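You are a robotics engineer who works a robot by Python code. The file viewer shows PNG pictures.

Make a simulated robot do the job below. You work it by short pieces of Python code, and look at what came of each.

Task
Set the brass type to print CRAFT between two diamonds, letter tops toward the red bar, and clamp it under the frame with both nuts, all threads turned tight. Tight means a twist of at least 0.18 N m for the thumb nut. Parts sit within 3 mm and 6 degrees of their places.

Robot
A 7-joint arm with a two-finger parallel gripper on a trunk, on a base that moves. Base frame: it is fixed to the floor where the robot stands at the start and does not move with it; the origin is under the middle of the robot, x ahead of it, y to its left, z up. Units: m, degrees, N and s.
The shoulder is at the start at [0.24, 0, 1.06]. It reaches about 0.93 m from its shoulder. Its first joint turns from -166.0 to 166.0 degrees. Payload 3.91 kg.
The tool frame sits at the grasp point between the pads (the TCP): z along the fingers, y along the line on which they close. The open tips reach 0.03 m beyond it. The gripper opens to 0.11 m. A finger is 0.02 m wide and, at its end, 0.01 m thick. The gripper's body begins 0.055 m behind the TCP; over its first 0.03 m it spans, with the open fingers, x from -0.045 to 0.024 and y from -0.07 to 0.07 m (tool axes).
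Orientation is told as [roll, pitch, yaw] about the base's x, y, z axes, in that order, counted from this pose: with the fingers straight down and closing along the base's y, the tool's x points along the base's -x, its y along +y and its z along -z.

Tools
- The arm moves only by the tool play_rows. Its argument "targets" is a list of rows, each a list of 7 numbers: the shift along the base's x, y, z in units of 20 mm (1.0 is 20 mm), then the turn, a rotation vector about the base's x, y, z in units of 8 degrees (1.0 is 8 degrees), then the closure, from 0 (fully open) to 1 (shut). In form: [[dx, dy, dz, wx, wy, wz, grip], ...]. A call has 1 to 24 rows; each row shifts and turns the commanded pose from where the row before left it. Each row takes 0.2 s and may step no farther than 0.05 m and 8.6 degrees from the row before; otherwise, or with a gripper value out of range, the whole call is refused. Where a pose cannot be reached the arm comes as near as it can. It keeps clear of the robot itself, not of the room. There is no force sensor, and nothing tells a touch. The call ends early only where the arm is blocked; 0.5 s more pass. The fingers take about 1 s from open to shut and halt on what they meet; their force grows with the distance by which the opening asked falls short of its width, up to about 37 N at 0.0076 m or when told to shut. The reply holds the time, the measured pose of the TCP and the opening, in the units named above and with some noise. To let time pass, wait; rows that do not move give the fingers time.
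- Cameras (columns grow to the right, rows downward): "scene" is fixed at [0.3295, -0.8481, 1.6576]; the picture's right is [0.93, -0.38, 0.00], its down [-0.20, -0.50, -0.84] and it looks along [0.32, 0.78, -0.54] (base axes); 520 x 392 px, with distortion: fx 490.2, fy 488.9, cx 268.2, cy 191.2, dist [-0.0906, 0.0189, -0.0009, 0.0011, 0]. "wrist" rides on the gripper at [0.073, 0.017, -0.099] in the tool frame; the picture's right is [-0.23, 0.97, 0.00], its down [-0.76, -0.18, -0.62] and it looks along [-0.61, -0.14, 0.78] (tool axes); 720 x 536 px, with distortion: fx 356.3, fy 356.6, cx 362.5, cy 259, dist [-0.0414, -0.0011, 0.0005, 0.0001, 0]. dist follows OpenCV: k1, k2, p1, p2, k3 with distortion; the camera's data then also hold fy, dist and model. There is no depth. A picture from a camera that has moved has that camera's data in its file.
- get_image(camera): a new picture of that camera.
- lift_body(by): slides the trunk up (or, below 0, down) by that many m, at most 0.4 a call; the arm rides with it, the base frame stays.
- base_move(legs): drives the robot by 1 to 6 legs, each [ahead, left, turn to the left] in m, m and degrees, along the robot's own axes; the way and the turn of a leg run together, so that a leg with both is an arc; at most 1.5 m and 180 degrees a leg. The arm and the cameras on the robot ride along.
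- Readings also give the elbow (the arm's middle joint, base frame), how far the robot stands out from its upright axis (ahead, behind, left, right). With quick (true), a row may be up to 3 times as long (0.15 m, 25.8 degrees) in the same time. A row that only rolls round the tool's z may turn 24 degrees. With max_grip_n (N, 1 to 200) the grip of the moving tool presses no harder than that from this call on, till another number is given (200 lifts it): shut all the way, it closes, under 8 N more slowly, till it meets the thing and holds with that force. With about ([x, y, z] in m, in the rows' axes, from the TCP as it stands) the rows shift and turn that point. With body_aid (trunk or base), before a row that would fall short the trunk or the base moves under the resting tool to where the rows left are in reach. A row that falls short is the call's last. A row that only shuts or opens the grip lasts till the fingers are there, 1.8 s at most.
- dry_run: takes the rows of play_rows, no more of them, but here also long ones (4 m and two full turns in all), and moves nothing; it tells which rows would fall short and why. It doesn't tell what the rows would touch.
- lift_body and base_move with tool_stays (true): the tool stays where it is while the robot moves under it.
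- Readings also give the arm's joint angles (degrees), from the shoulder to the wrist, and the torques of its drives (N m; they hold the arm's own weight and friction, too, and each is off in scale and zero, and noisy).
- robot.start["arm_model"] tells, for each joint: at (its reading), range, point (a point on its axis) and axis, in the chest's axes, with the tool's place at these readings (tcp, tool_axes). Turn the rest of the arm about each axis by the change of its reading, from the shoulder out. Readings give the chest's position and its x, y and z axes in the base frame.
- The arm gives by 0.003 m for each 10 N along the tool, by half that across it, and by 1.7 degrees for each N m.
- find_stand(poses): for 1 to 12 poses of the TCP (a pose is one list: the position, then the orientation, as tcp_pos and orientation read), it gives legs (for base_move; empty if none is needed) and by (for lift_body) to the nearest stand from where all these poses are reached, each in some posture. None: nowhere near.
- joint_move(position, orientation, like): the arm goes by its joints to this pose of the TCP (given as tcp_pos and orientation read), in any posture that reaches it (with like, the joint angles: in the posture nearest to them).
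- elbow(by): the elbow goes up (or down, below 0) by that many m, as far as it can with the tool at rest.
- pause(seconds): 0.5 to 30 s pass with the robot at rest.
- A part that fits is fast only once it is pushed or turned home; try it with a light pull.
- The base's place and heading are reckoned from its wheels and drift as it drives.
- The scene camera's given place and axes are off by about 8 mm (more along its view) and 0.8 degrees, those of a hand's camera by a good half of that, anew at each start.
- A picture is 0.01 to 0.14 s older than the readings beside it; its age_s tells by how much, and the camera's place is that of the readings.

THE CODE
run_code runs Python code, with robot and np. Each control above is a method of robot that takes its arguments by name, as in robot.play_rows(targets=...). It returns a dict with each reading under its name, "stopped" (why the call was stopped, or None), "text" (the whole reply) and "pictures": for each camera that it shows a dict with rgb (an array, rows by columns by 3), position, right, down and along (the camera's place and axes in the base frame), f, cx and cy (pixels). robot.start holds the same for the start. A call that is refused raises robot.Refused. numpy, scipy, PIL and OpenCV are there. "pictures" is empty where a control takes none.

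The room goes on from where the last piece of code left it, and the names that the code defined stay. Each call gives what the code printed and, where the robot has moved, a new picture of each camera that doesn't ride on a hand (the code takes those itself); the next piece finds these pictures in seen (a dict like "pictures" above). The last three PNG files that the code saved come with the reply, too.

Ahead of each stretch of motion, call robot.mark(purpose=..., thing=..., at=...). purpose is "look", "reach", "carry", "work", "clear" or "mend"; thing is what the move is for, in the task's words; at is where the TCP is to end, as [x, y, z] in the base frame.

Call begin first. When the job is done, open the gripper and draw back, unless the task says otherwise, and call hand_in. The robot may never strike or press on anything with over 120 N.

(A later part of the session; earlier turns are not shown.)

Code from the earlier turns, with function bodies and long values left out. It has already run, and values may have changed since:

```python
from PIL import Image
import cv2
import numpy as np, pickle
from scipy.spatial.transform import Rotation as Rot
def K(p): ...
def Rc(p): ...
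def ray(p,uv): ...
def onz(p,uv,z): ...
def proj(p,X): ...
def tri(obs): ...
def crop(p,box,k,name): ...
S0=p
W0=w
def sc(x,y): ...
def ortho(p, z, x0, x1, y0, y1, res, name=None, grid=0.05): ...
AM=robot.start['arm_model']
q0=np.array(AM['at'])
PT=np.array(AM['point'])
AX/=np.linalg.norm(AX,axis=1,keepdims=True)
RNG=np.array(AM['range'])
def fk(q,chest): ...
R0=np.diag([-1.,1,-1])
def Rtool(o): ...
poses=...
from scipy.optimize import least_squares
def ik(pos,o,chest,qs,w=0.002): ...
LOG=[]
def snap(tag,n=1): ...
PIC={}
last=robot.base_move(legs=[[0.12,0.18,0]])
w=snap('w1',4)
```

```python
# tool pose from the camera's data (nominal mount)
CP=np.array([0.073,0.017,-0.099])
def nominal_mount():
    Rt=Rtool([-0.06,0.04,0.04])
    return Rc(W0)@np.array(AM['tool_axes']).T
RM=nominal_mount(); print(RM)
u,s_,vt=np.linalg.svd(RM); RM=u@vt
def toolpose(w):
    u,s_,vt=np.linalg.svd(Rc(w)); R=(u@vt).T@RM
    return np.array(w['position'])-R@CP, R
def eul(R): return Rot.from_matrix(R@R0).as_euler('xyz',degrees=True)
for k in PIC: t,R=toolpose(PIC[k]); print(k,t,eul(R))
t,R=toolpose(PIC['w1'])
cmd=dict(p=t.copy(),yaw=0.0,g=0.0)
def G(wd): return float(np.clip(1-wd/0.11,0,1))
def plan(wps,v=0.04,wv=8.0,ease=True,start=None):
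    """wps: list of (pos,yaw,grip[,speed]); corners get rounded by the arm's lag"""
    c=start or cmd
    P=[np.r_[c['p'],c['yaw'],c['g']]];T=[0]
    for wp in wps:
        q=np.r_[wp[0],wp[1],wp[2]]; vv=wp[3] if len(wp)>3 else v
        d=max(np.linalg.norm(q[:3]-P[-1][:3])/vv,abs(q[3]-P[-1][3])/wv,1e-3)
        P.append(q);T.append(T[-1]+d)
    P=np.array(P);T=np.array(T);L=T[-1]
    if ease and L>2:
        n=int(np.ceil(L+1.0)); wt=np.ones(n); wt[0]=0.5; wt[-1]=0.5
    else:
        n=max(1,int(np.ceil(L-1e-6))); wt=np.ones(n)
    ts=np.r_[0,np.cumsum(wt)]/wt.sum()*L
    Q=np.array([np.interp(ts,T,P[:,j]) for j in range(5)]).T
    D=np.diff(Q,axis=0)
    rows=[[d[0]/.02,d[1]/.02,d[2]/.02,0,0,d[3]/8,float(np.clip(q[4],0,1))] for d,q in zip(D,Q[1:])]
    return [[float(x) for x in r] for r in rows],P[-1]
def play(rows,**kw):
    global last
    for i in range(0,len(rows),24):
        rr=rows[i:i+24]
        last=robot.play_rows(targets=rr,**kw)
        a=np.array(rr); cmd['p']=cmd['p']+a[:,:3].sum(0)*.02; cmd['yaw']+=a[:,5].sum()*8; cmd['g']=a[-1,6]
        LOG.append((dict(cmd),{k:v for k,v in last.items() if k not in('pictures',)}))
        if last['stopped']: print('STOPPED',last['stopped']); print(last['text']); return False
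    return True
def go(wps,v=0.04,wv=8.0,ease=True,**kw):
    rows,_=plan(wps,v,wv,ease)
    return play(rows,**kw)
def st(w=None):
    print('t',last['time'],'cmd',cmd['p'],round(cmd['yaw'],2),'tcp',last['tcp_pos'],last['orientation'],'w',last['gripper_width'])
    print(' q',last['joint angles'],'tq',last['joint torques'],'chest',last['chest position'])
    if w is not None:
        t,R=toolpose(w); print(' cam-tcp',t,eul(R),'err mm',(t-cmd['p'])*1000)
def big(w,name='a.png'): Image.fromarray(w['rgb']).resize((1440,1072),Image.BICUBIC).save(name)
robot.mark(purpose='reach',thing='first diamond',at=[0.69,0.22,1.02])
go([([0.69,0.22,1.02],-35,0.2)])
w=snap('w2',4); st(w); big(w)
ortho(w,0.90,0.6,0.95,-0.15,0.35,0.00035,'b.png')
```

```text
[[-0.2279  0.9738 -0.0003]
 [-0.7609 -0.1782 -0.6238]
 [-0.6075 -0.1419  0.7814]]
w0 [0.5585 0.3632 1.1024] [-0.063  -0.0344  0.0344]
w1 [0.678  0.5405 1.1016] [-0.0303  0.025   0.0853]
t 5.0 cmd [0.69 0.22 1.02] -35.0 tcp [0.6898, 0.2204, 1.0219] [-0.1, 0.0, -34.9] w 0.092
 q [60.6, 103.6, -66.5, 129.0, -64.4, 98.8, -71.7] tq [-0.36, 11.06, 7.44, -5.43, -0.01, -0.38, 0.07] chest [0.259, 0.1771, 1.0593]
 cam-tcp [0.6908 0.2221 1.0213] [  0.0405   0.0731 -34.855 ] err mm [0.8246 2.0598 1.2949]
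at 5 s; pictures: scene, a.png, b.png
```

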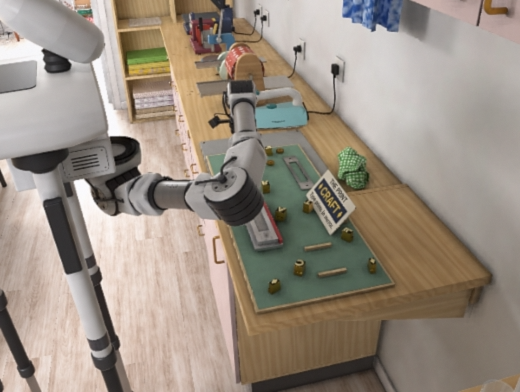

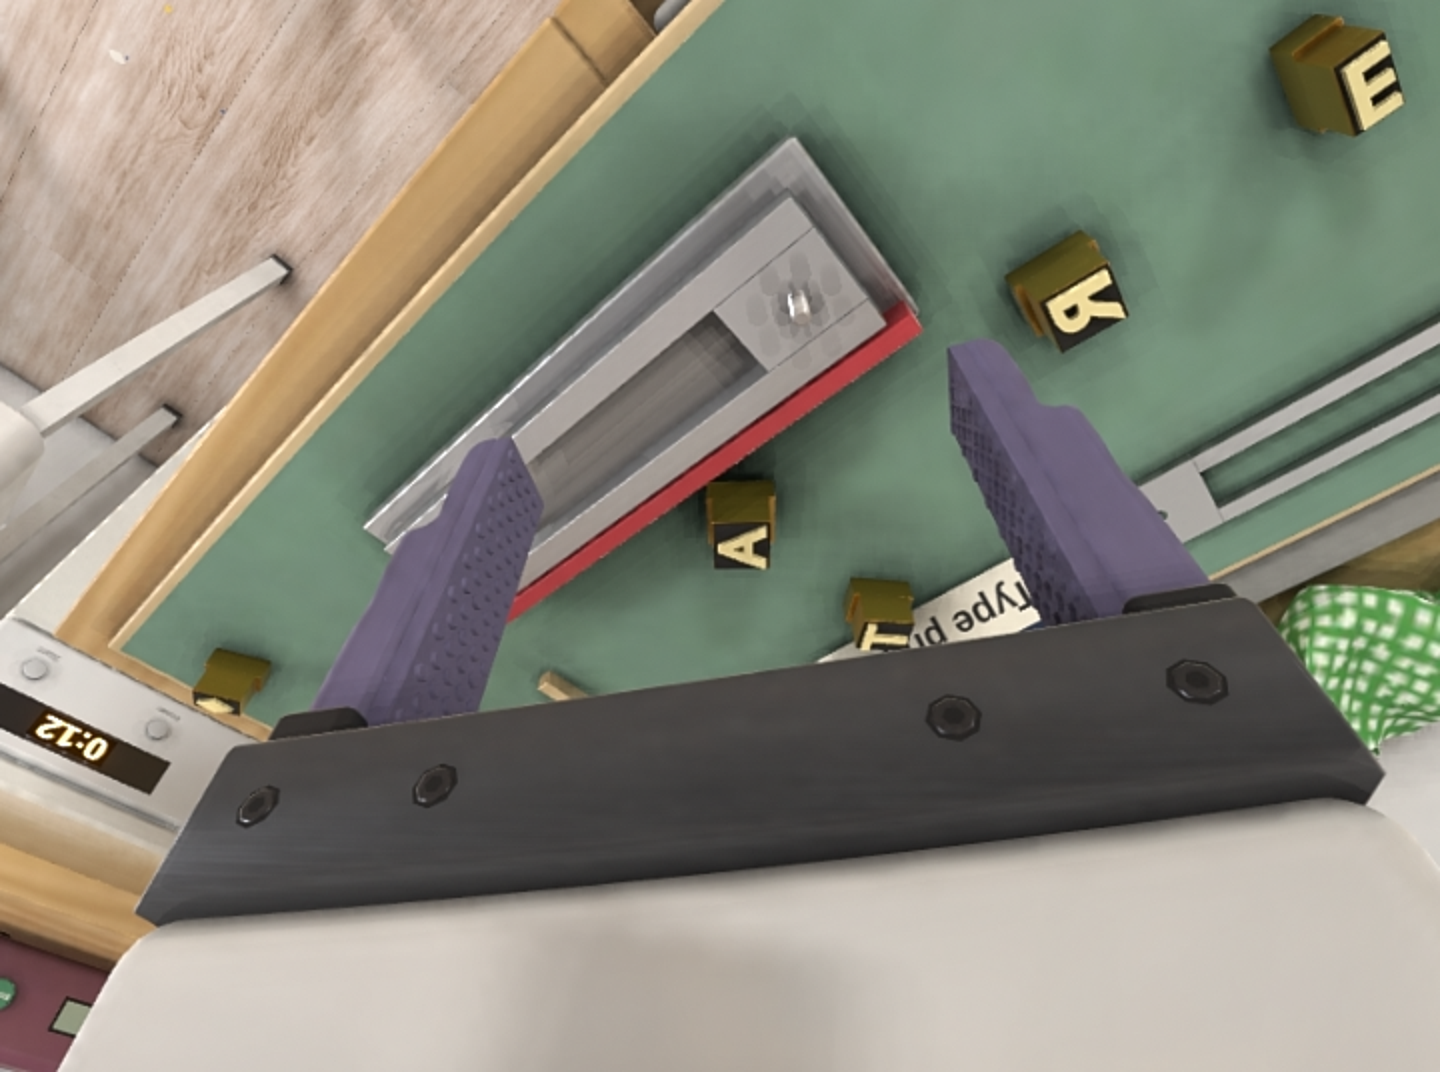

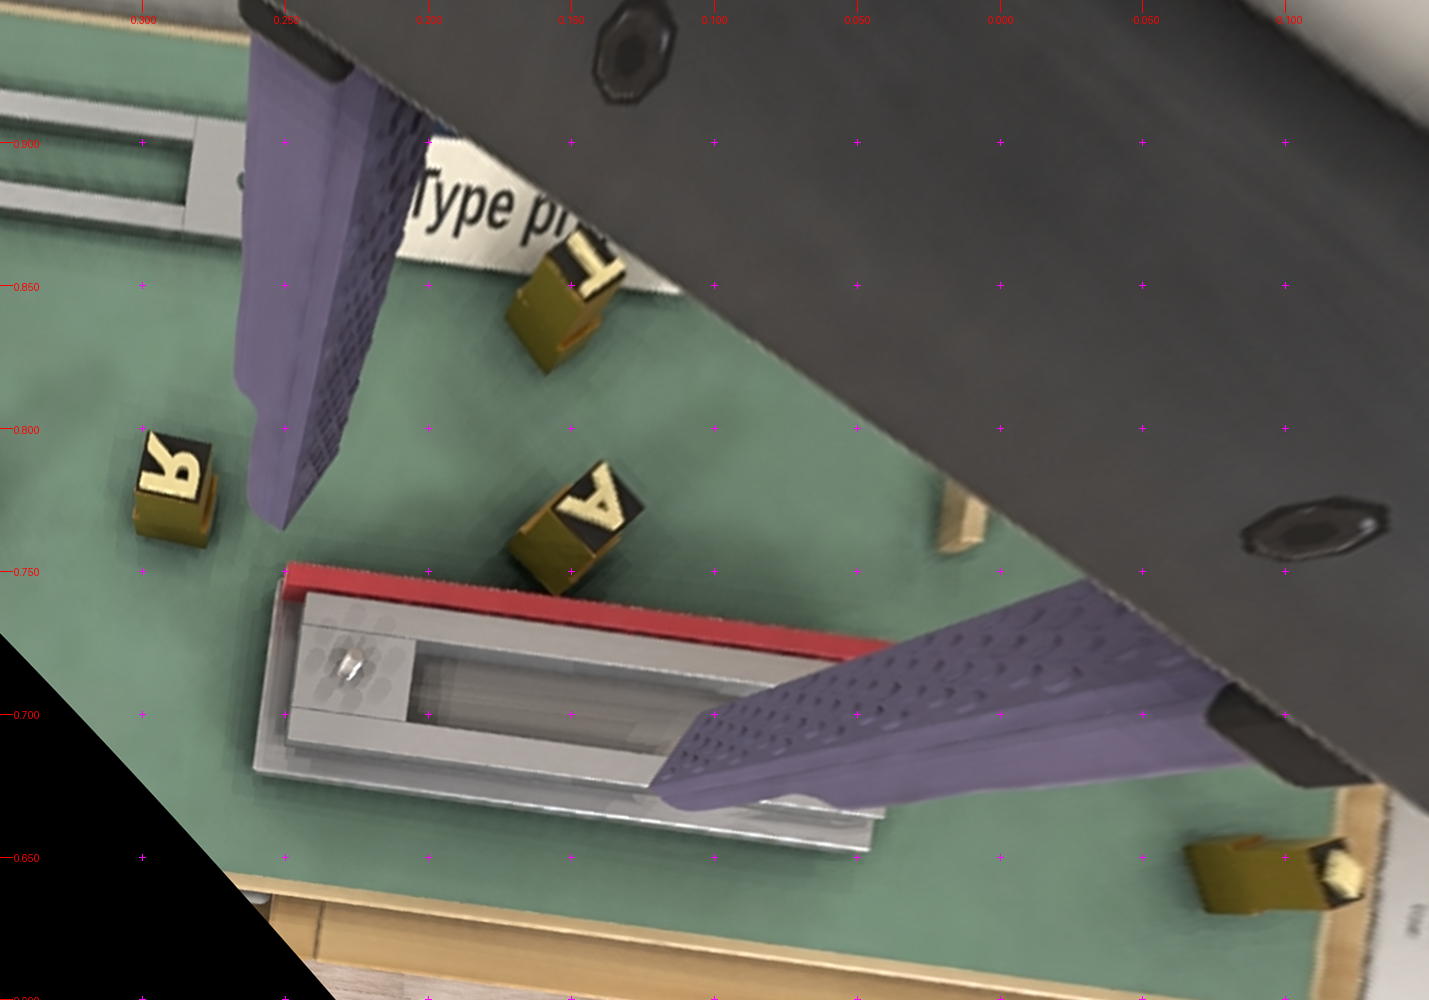

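```python
for i in range(3):
    x=robot.get_image(camera='wrist'); print(toolpose(x['pictures']['wrist'])[0], x['text'][:200])
robot.mark(purpose='reach',thing='first diamond',at=[0.672,0.07,1.0])
go([([0.672,0.07,1.0],-62,0.4)])
w=snap('w3',4); st(w); big(w)
ortho(w,0.90,0.58,0.95,-0.2,0.25,0.00035,'b.png')
```

```text
[0.6908 0.2221 1.0213] taken
[0.6908 0.2221 1.0213] taken
[0.6908 0.2221 1.0213] taken
t 6.4 cmd [0.672 0.07  1.   ] -62.0 tcp [0.6753, 0.0696, 1.0036] [-0.1, 0.1, -61.8] w 0.0662
 q [87.1, 101.7, -68.7, 130.8, -67.0, 97.8, -70.6] tq [-0.25, 11.39, 6.73, -4.57, -0.06, -0.37, 0.19] chest [0.2613, 0.1776, 1.0597]
 cam-tcp [0.675  0.0699 1.0019] [ -0.0515   0.1753 -61.8434] err mm [ 3.0378 -0.0579  1.8924]
at 6 s; pictures: scene, a.png, b.png
```

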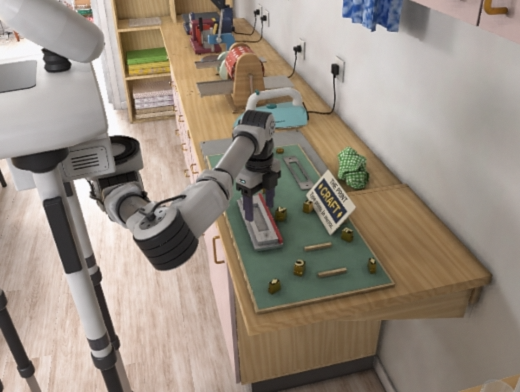

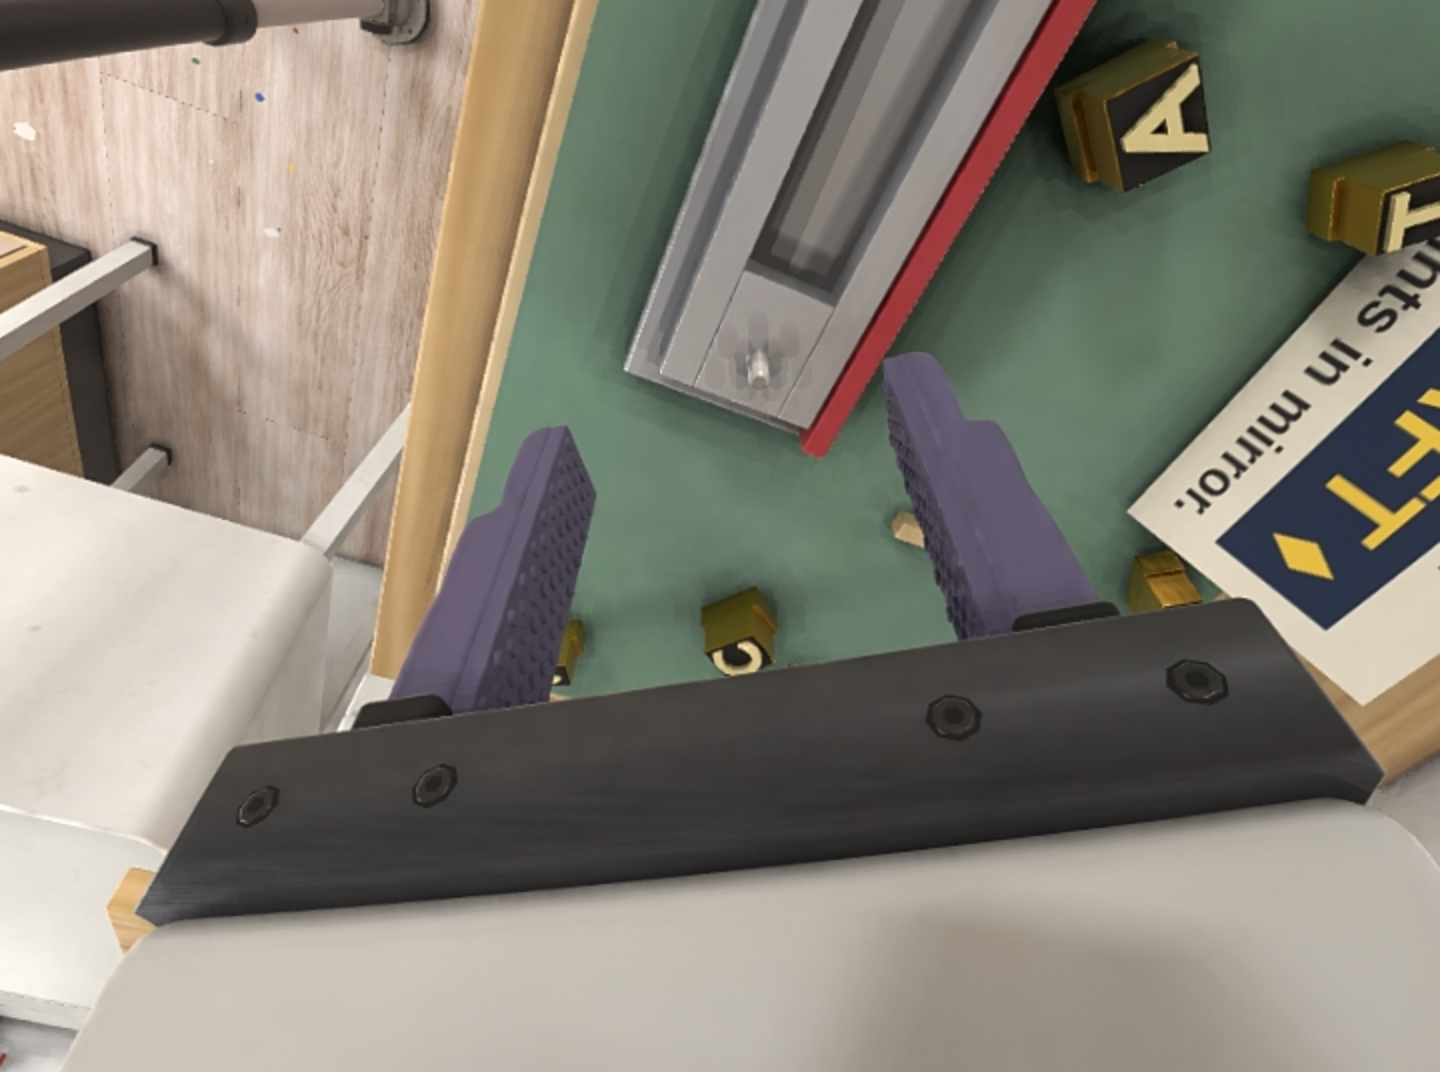

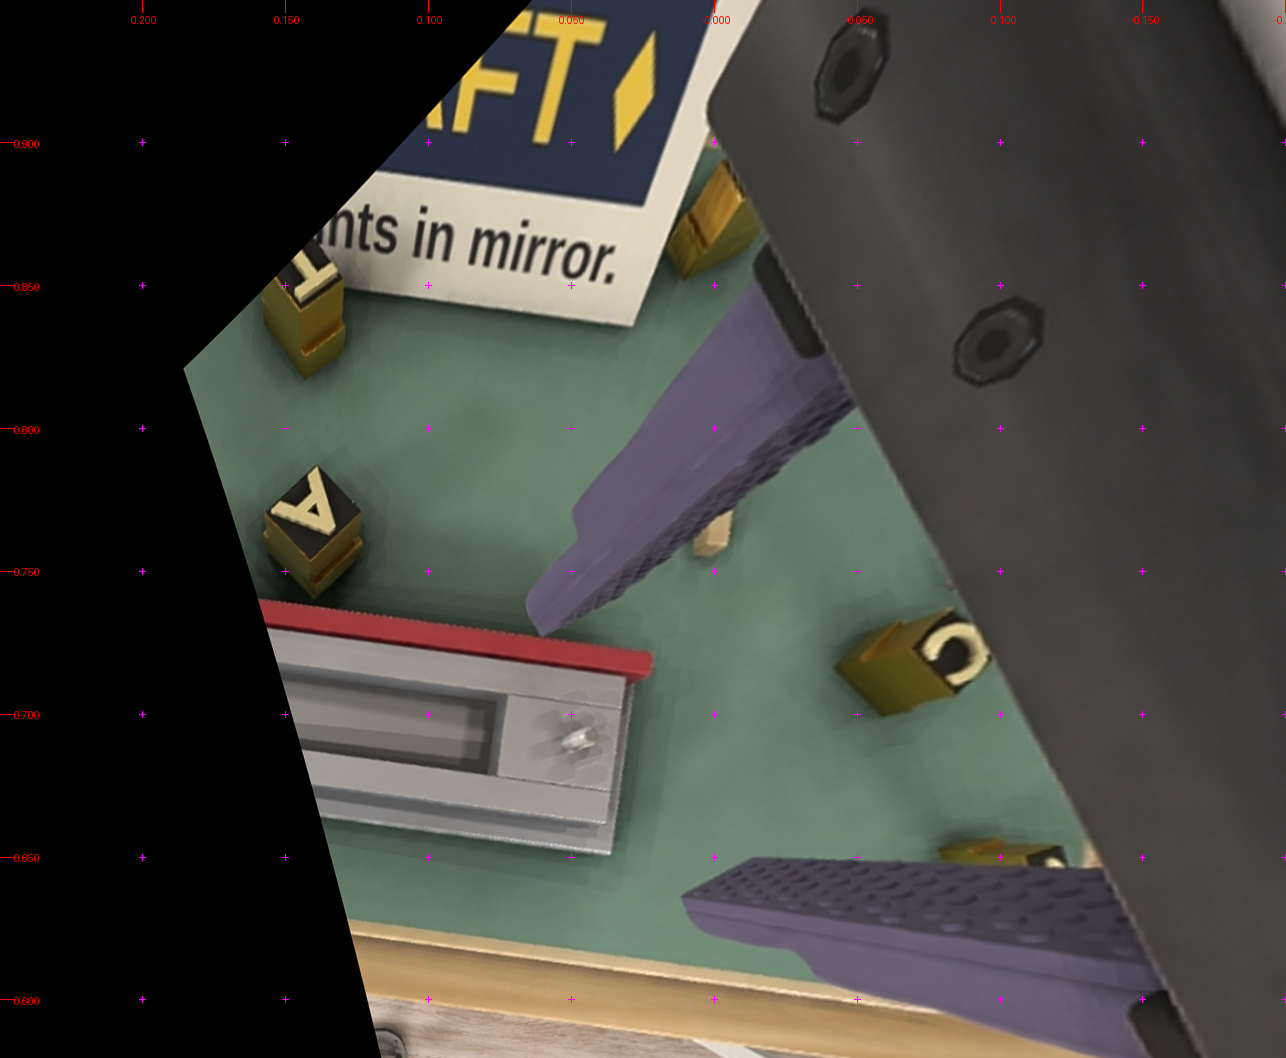

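```python
d=robot.dry_run(targets=[[0,0,0,0,0,0,0.4]]); print(d['text'])
for i in range(6):
    last=robot.pause(seconds=0.5)
    x=robot.get_image(camera='wrist')['pictures']['wrist']
    t,R=toolpose(x)
    print(last['tcp_pos'],last['orientation'],t,eul(R),last['chest position'],last['joint angles'],last['joint torques'][6],last['gripper_width'],last['robot x, y, heading'])
    sh=cv2.phaseCorrelate(cv2.cvtColor(x['rgb'][:300],cv2.COLOR_RGB2GRAY).astype(np.float32),cv2.cvtColor(w['rgb'][:300],cv2.COLOR_RGB2GRAY).astype(np.float32))
    print('   shift',sh)
for k in PIC:
    L=PIC[k]['last']; t,R,_=fk(np.array(L['joint angles']),np.array([0.2595,0.1775,1.0598]) if k!='w0' else np.array([0.1391,0.0007,1.0594])); print(k,t,eul(R),L['tcp_pos'],toolpose(PIC[k])[0])
```

```text
every row is in reach
[0.6754, 0.0701, 1.0034] [0.0, 0.1, -62.0] [0.6729 0.0701 1.001 ] [  0.0187  -0.015  -61.8931] [0.2612, 0.1777, 1.0597] [87.0, 101.7, -68.8, 130.9, -67.1, 97.7, -70.4] 0.24 0.0662 [0.1172, 0.1793, -0.2]
   shift ((0.04282486439171862, -0.2715874724309515), 1.0282061848110622)
[0.6736, 0.07, 1.0028] [0.0, 0.1, -62.0] [0.673  0.0702 1.001 ] [  0.0158  -0.0199 -61.8774] [0.2612, 0.1777, 1.0597] [87.0, 101.7, -68.8, 130.9, -67.1, 97.7, -70.4] 0.18 0.0662 [0.1172, 0.1793, -0.2]
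   shift ((0.17047847145789774, -0.3166122629226322), 1.025261998353181)
[0.6736, 0.0699, 1.0028] [0.0, 0.1, -62.0] [0.673  0.0702 1.001 ] [  0.0163  -0.0177 -61.8774] [0.2612, 0.1777, 1.0597] [87.0, 101.7, -68.8, 130.9, -67.1, 97.7, -70.4] 0.1 0.0662 [0.1172, 0.1793, -0.2]
   shift ((0.17656856435246482, -0.3105462269569159), 1.024828616424843)
[0.6736, 0.0699, 1.0028] [0.0, 0.1, -62.0] [0.673  0.0702 1.001 ] [  0.0172  -0.0161 -61.878 ] [0.2612, 0.1777, 1.0597] [87.0, 101.7, -68.8, 130.9, -67.1, 97.7, -70.4] 0.2 0.0662 [0.1172, 0.1793, -0.2]
   shift ((0.16961873655640147, -0.32603068110537947), 1.0243558623702438)
[0.6736, 0.0699, 1.0028] [0.0, 0.1, -62.0] [0.673  0.0702 1.001 ] [  0.0195  -0.0154 -61.8763] [0.2612, 0.1777, 1.0597] [87.0, 101.7, -68.8, 130.9, -67.1, 97.7, -70.4] 0.15 0.0662 [0.1172, 0.1793, -0.2]
   shift ((0.1669761295055423, -0.3289405944690884), 1.026338821305169)
[0.6736, 0.0699, 1.0028] [0.0, 0.1, -62.0] [0.673  0.0702 1.001 ] [  0.0163  -0.0177 -61.8774] [0.2612, 0.1777, 1.0597] [87.0, 101.7, -68.8, 130.9, -67.1, 97.7, -70.4] 0.16 0.0662 [0.1172, 0.1793, -0.2]
   shift ((0.16829471452746247, -0.326178613889482), 1.0239615162037037)
w0 [0.5583 0.3634 1.1033] [-0.0199 -0.0338 -0.0269] [0.5584, 0.3632, 1.1038] [0.5585 0.3632 1.1024]
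w1 [0.6787 0.5402 1.1037] [-0.0199 -0.0338 -0.0269] [0.6777, 0.5402, 1.1021] [0.678  0.5405 1.1016]
w2 [0.6901 0.2207 1.0233] [  0.0043   0.0267 -35.0533] [0.6898, 0.2204, 1.0219] [0.6908 0.2221 1.0213]
w3 [0.6736 0.0696 1.0032] [  0.0318   0.0881 -61.8888] [0.6753, 0.0696, 1.0036] [0.675  0.0699 1.0019]
at 9 s; pictures: scene
```

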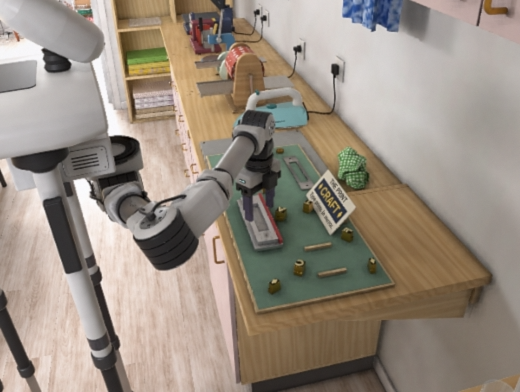

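```python
w=snap('w3',4)
robot.mark(purpose='reach',thing='first diamond',at=[0.643,-0.106,0.965])
go([([0.643,-0.106,0.965],-74,G(0.046))])
w=snap('w4',4); st(w); big(w)
ortho(w,0.905,0.58,0.85,-0.22,0.0,0.0002,'b.png',grid=0.02)
```

```text
t 11.6 cmd [ 0.643 -0.106  0.965] -74.0 tcp [0.6428, -0.1067, 0.9648] [0.1, -0.1, -74.0] w 0.0463
 q [106.6, 97.8, -76.7, 121.2, -76.4, 97.1, -89.5] tq [-0.64, 12.73, 8.18, -3.86, -0.07, -0.39, 0.12] chest [0.2588, 0.1762, 1.0593]
 cam-tcp [ 0.6427 -0.104   0.9645] [  0.017   -0.0697 -74.021 ] err mm [-0.2859  2.0331 -0.5162]
at 12 s; pictures: scene, a.png, b.png
```

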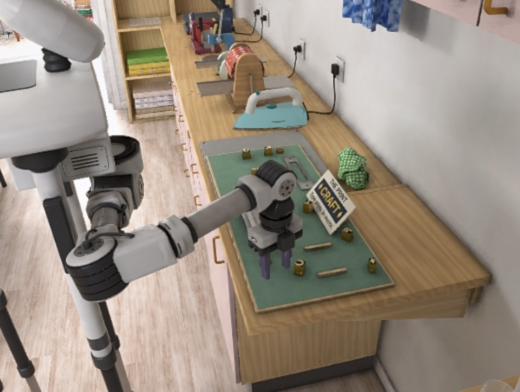

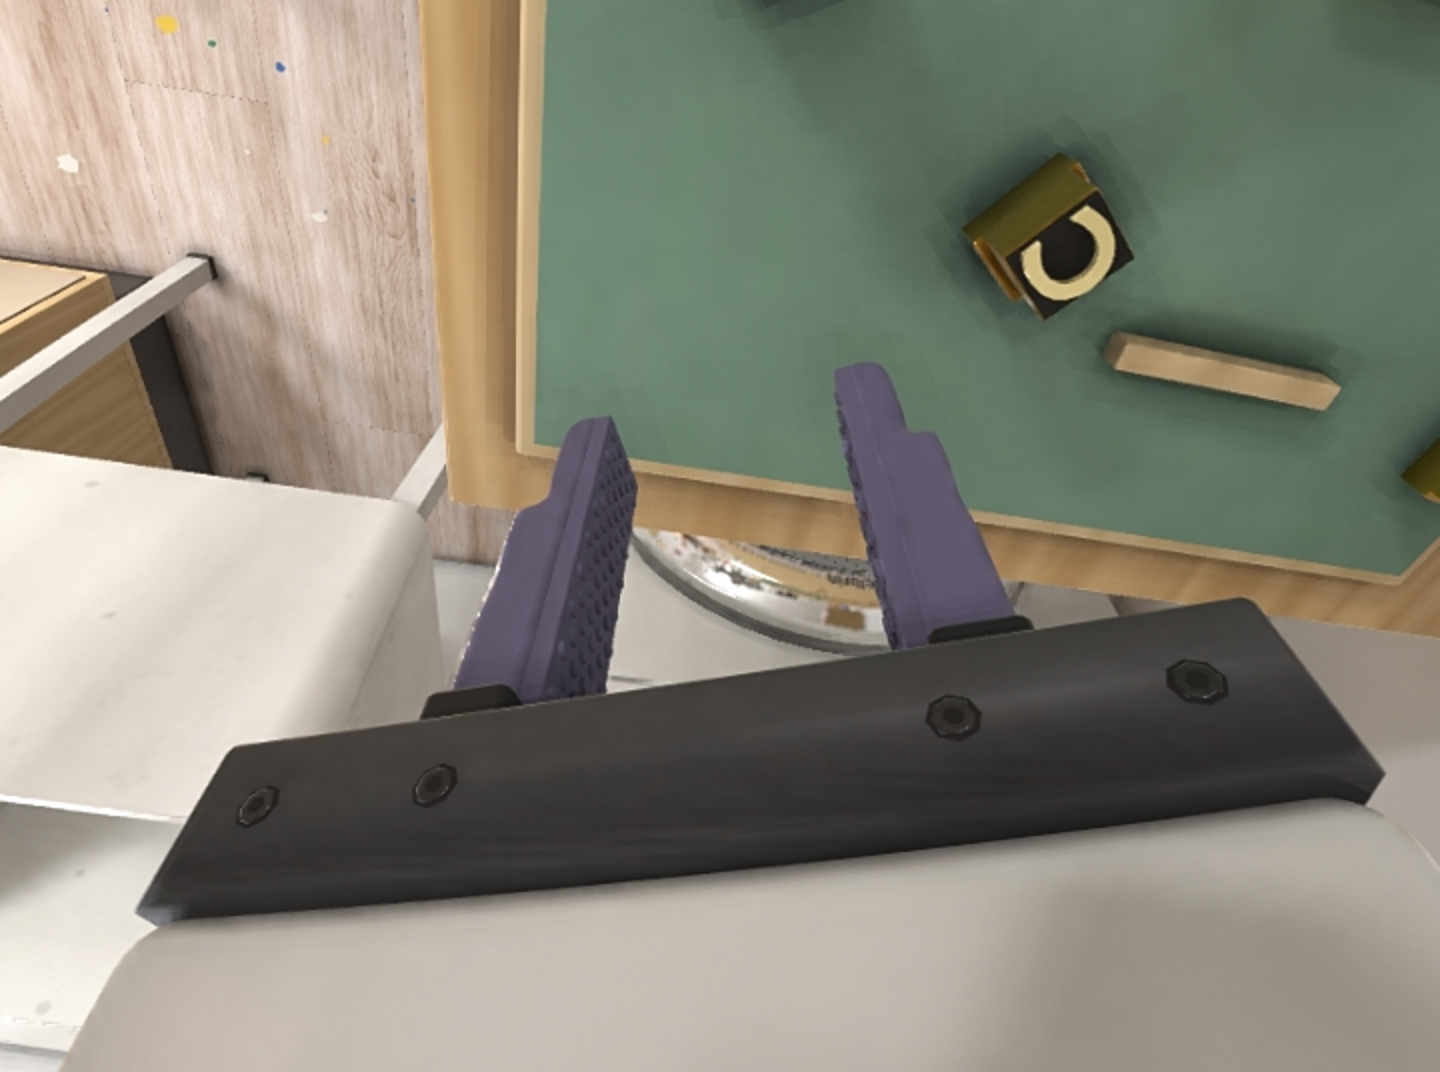

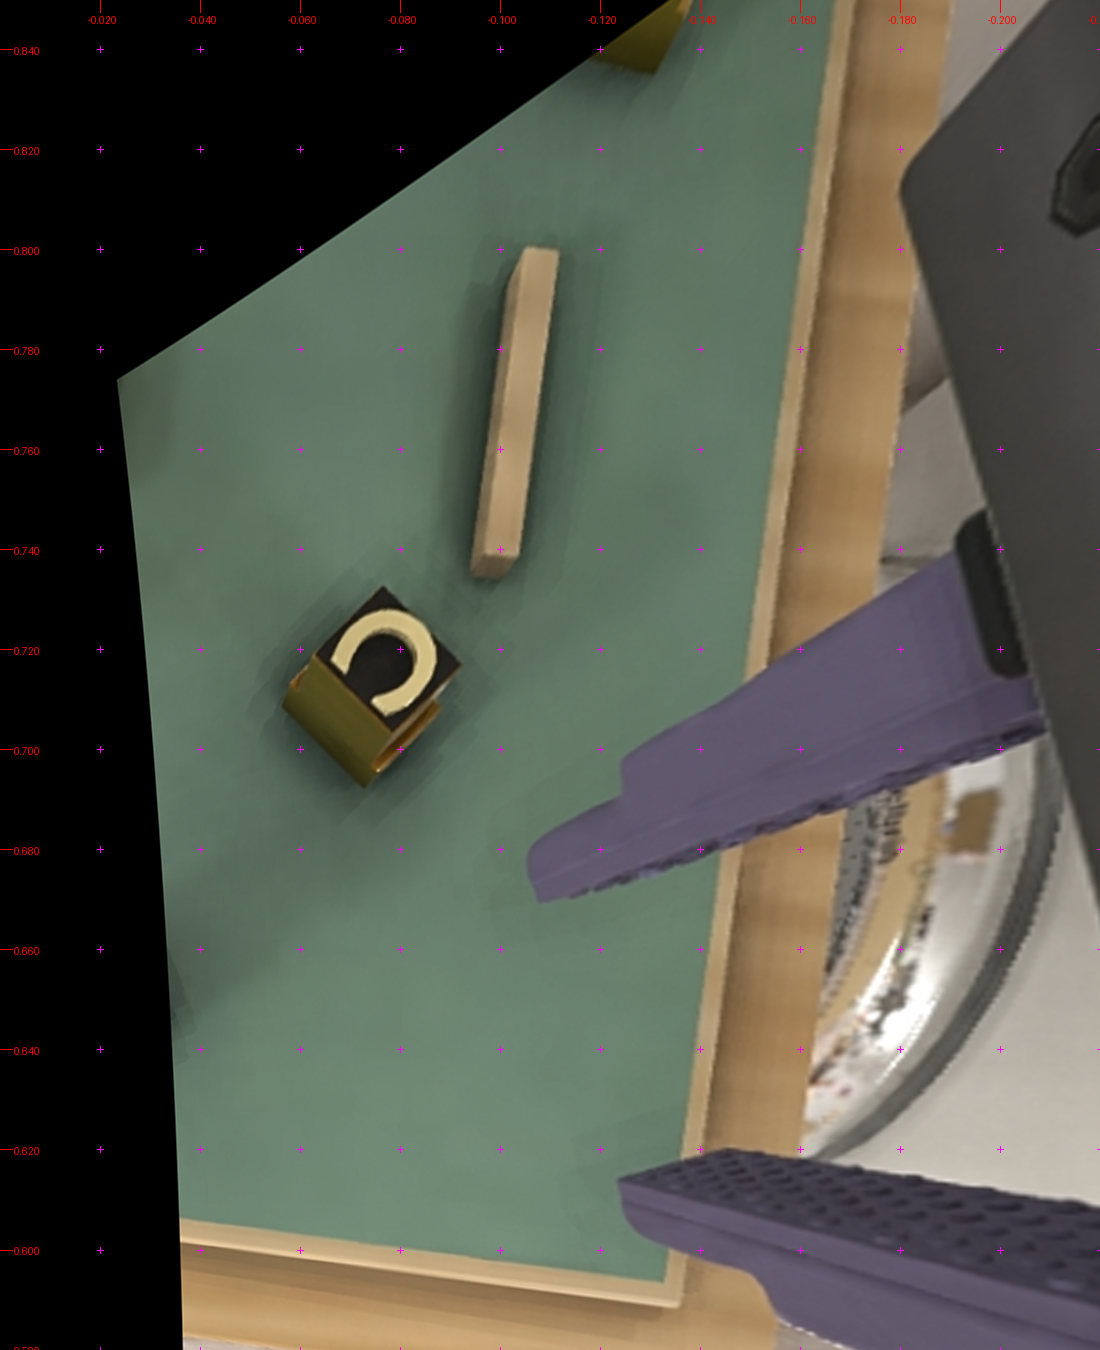

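```python
S4=robot.get_image(camera='scene')['pictures']['scene']
a=Image.fromarray(S0['rgb']).crop((190,120,420,392)).resize((920,1088),Image.BICUBIC)
b=Image.fromarray(S4['rgb']).crop((190,120,420,392)).resize((920,1088),Image.BICUBIC)
I=Image.new('RGB',(1840,1088));I.paste(a,(0,0));I.paste(b,(920,0));I.save('a.png')
Image.fromarray(S4['rgb']).resize((1560,1176),Image.BICUBIC).save('b.png')
print(LOG[-1][1]['text'])
print(proj(S4,[[0.643,-0.106,0.935],[0.643,-0.106,0.905],[0.643,-0.106,0.875]]))
print(proj(w,[[0.643,-0.106,0.935],[0.643,-0.106,0.905],[0.643,-0.106,0.875]])*2)
```

```text
time: 11.6
tcp_pos: [0.6428, -0.1067, 0.9648]
orientation: [0.1, -0.1, -74.0]
gripper_width: 0.0463
joint angles: [106.6, 97.8, -76.7, 121.2, -76.4, 97.1, -89.5]
joint torques: [-0.64, 12.73, 8.18, -3.86, -0.07, -0.39, 0.12]
elbow: [0.2895, -0.1744, 1.117]
joints allow a turn about the tool's z of: [120.0, -80.0]
trunk travel left (down, up): [-0.575, 0.107]
robot x, y, heading: [0.1172, 0.1793, -0.2]
stands out: [0.584, 0.34, 0.34, 0.416]
chest position: [0.2588, 0.1762, 1.0593]
chest axes: [[1.0, 0.0002, 0.0], [-0.0002, 1.0, 0.0], [0.0, 0.0, 1.0]]
[[273.1123 271.4685]
 [273.04   281.5829]
 [272.97   291.3795]]
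[[725.9919 421.9096]
 [725.7463 357.5333]
 [725.5606 308.8265]]
at 12 s; pictures: a.png, b.png
```

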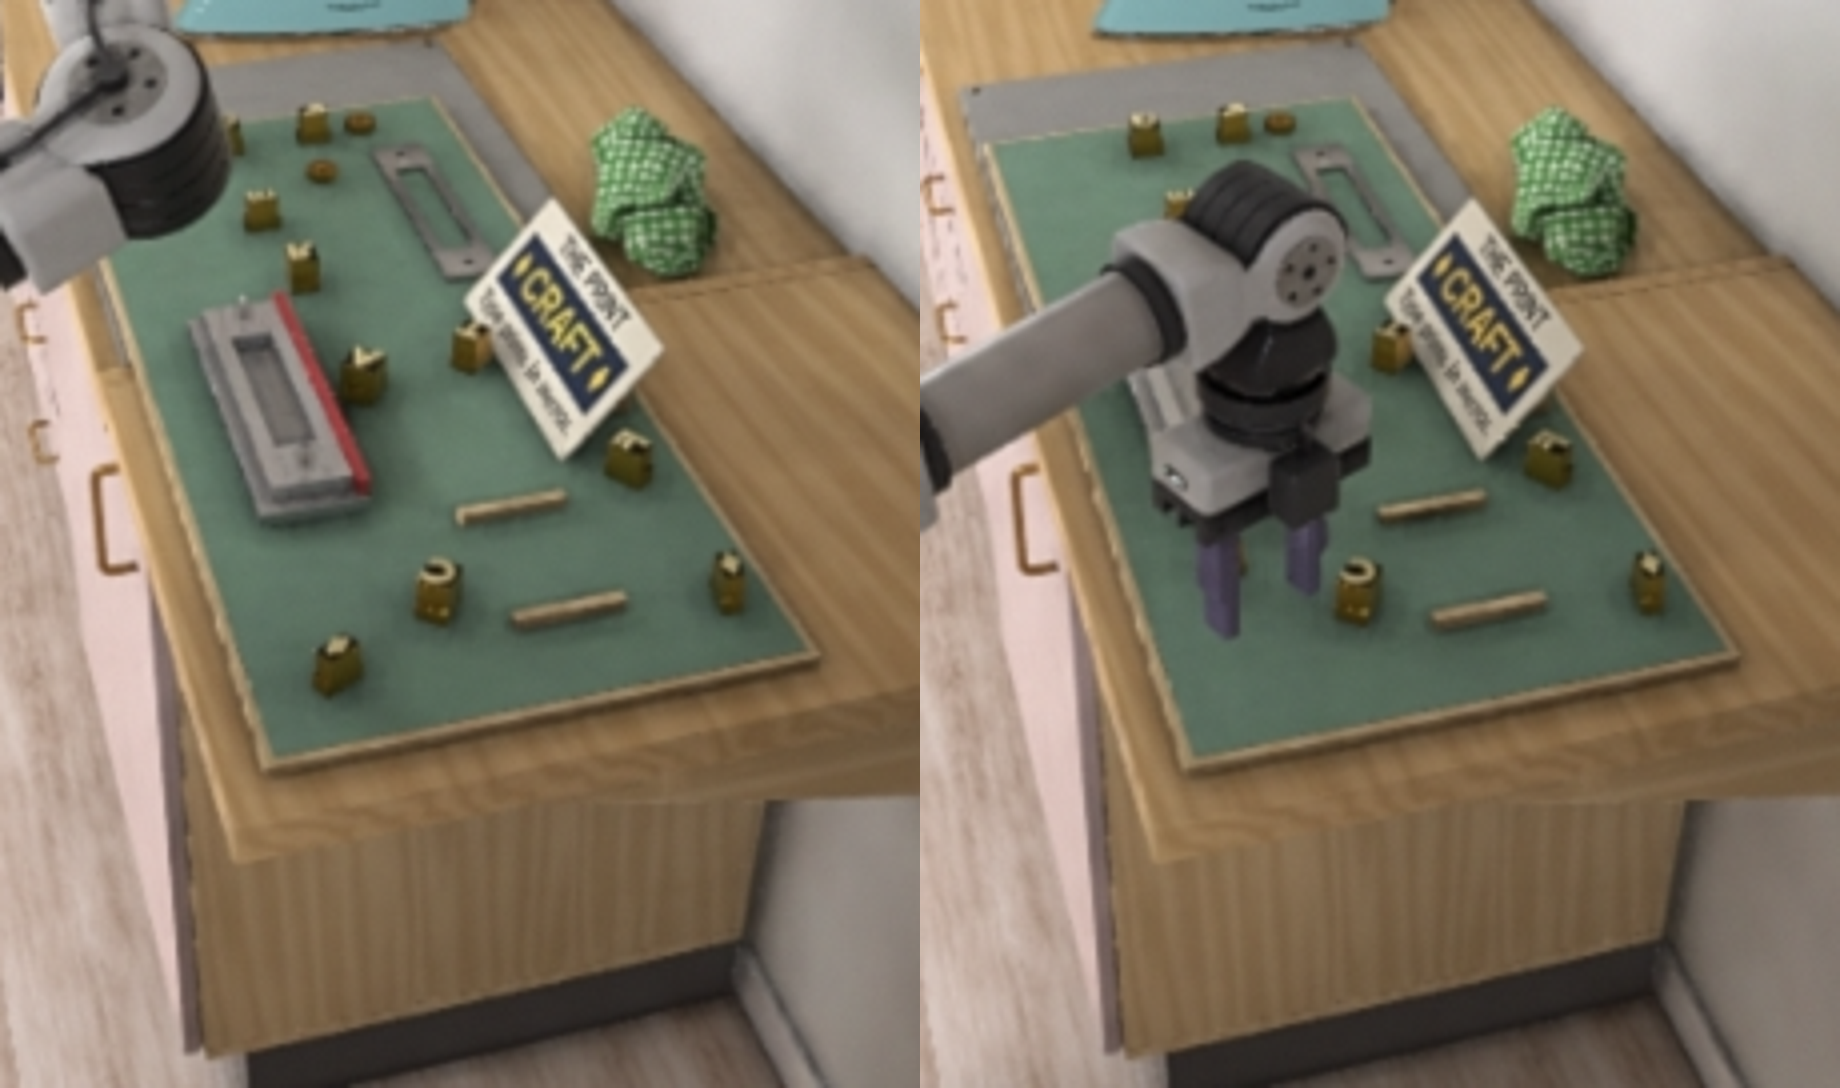

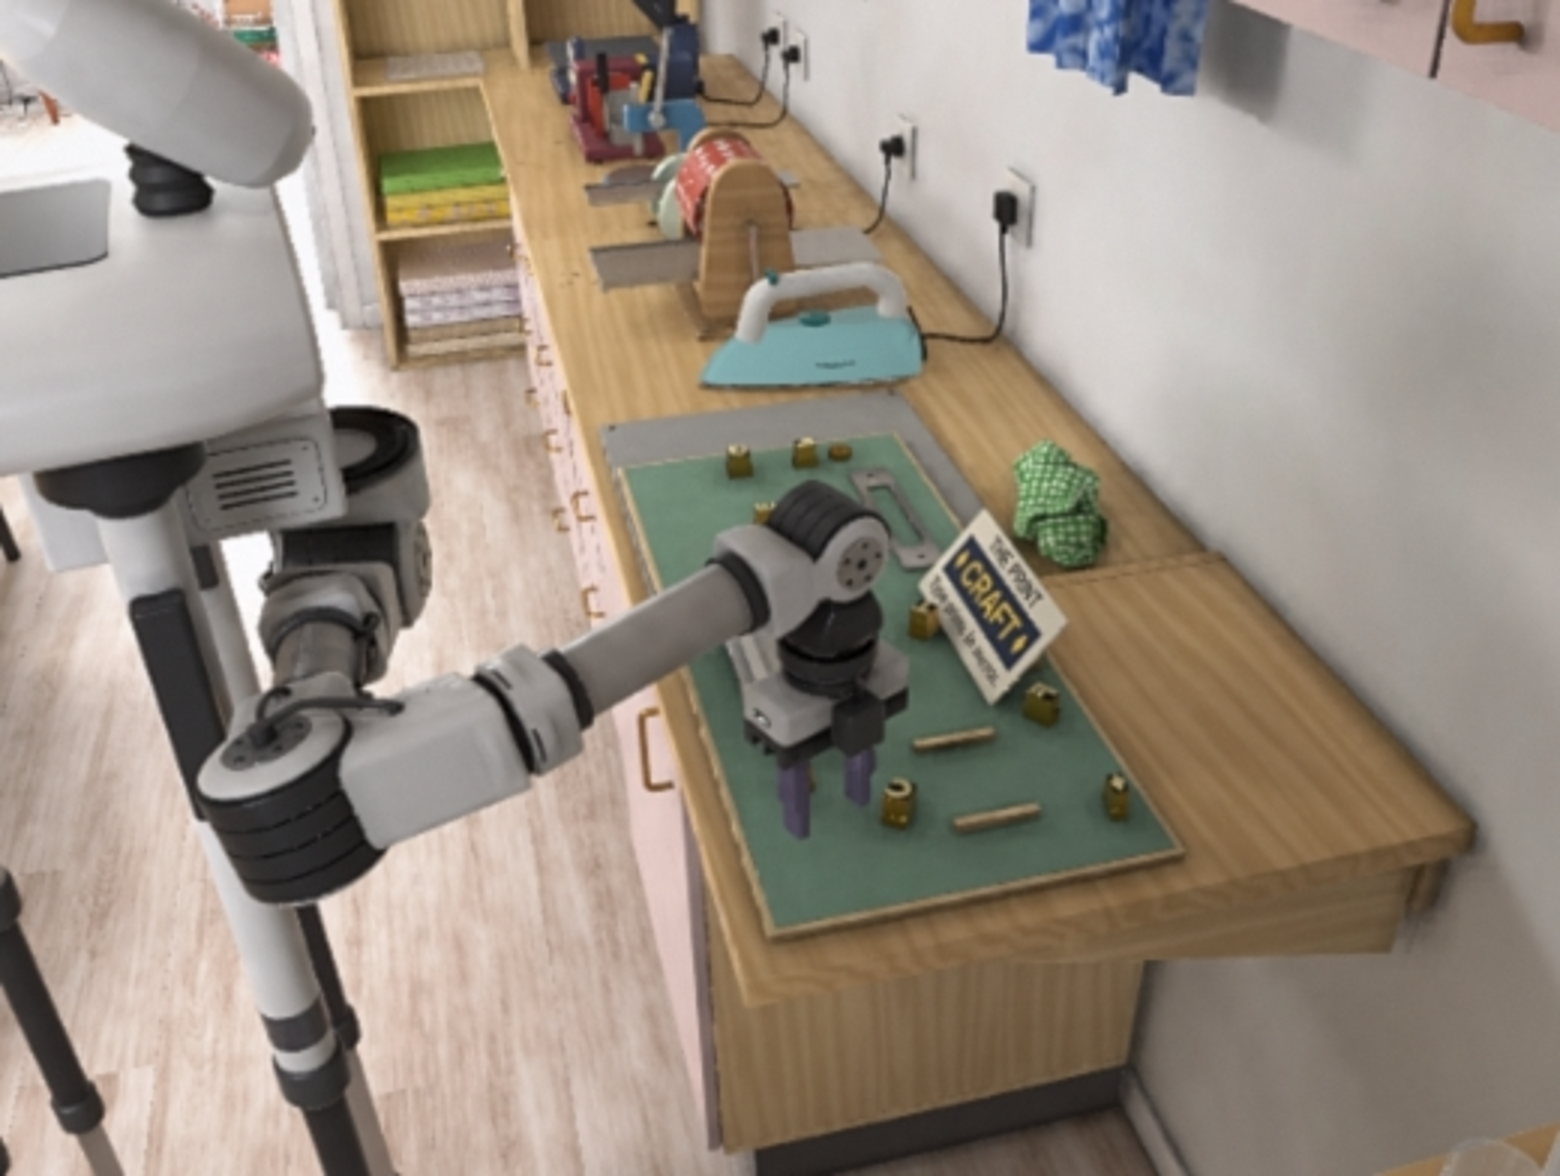

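```python
print(onz(S4,(270.3,260),0.885),onz(S4,(270.3,263),0.875),onz(w,(385,0),0.875))
robot.mark(purpose='mend',thing='first diamond, which has shifted',at=[0.65,-0.015,0.97])
go([([0.65,-0.015,0.97],-74,G(0.046))])
w=snap('w5',4); st(w); big(w)
ortho(w,0.905,0.58,0.85,-0.14,0.08,0.0002,'b.png',grid=0.02)
```

```text
[[ 0.6742 -0.0143  0.885 ]] [[ 0.6744 -0.0138  0.875 ]] [[ 0.6492 -0.0351  0.875 ]]
t 12.9 cmd [ 0.65  -0.015  0.97 ] -74.0 tcp [0.6512, -0.0156, 0.9715] [0.1, -0.2, -74.0] w 0.0463
 q [100.5, 100.3, -74.3, 130.2, -72.1, 94.9, -74.0] tq [-0.39, 12.11, 7.83, -4.44, 0.08, -0.21, 0.07] chest [0.2588, 0.1762, 1.0593]
 cam-tcp [ 0.6503 -0.0149  0.9697] [  0.0586  -0.0491 -74.0664] err mm [ 0.314   0.084  -0.2548]
at 13 s; pictures: scene, a.png, b.png
```

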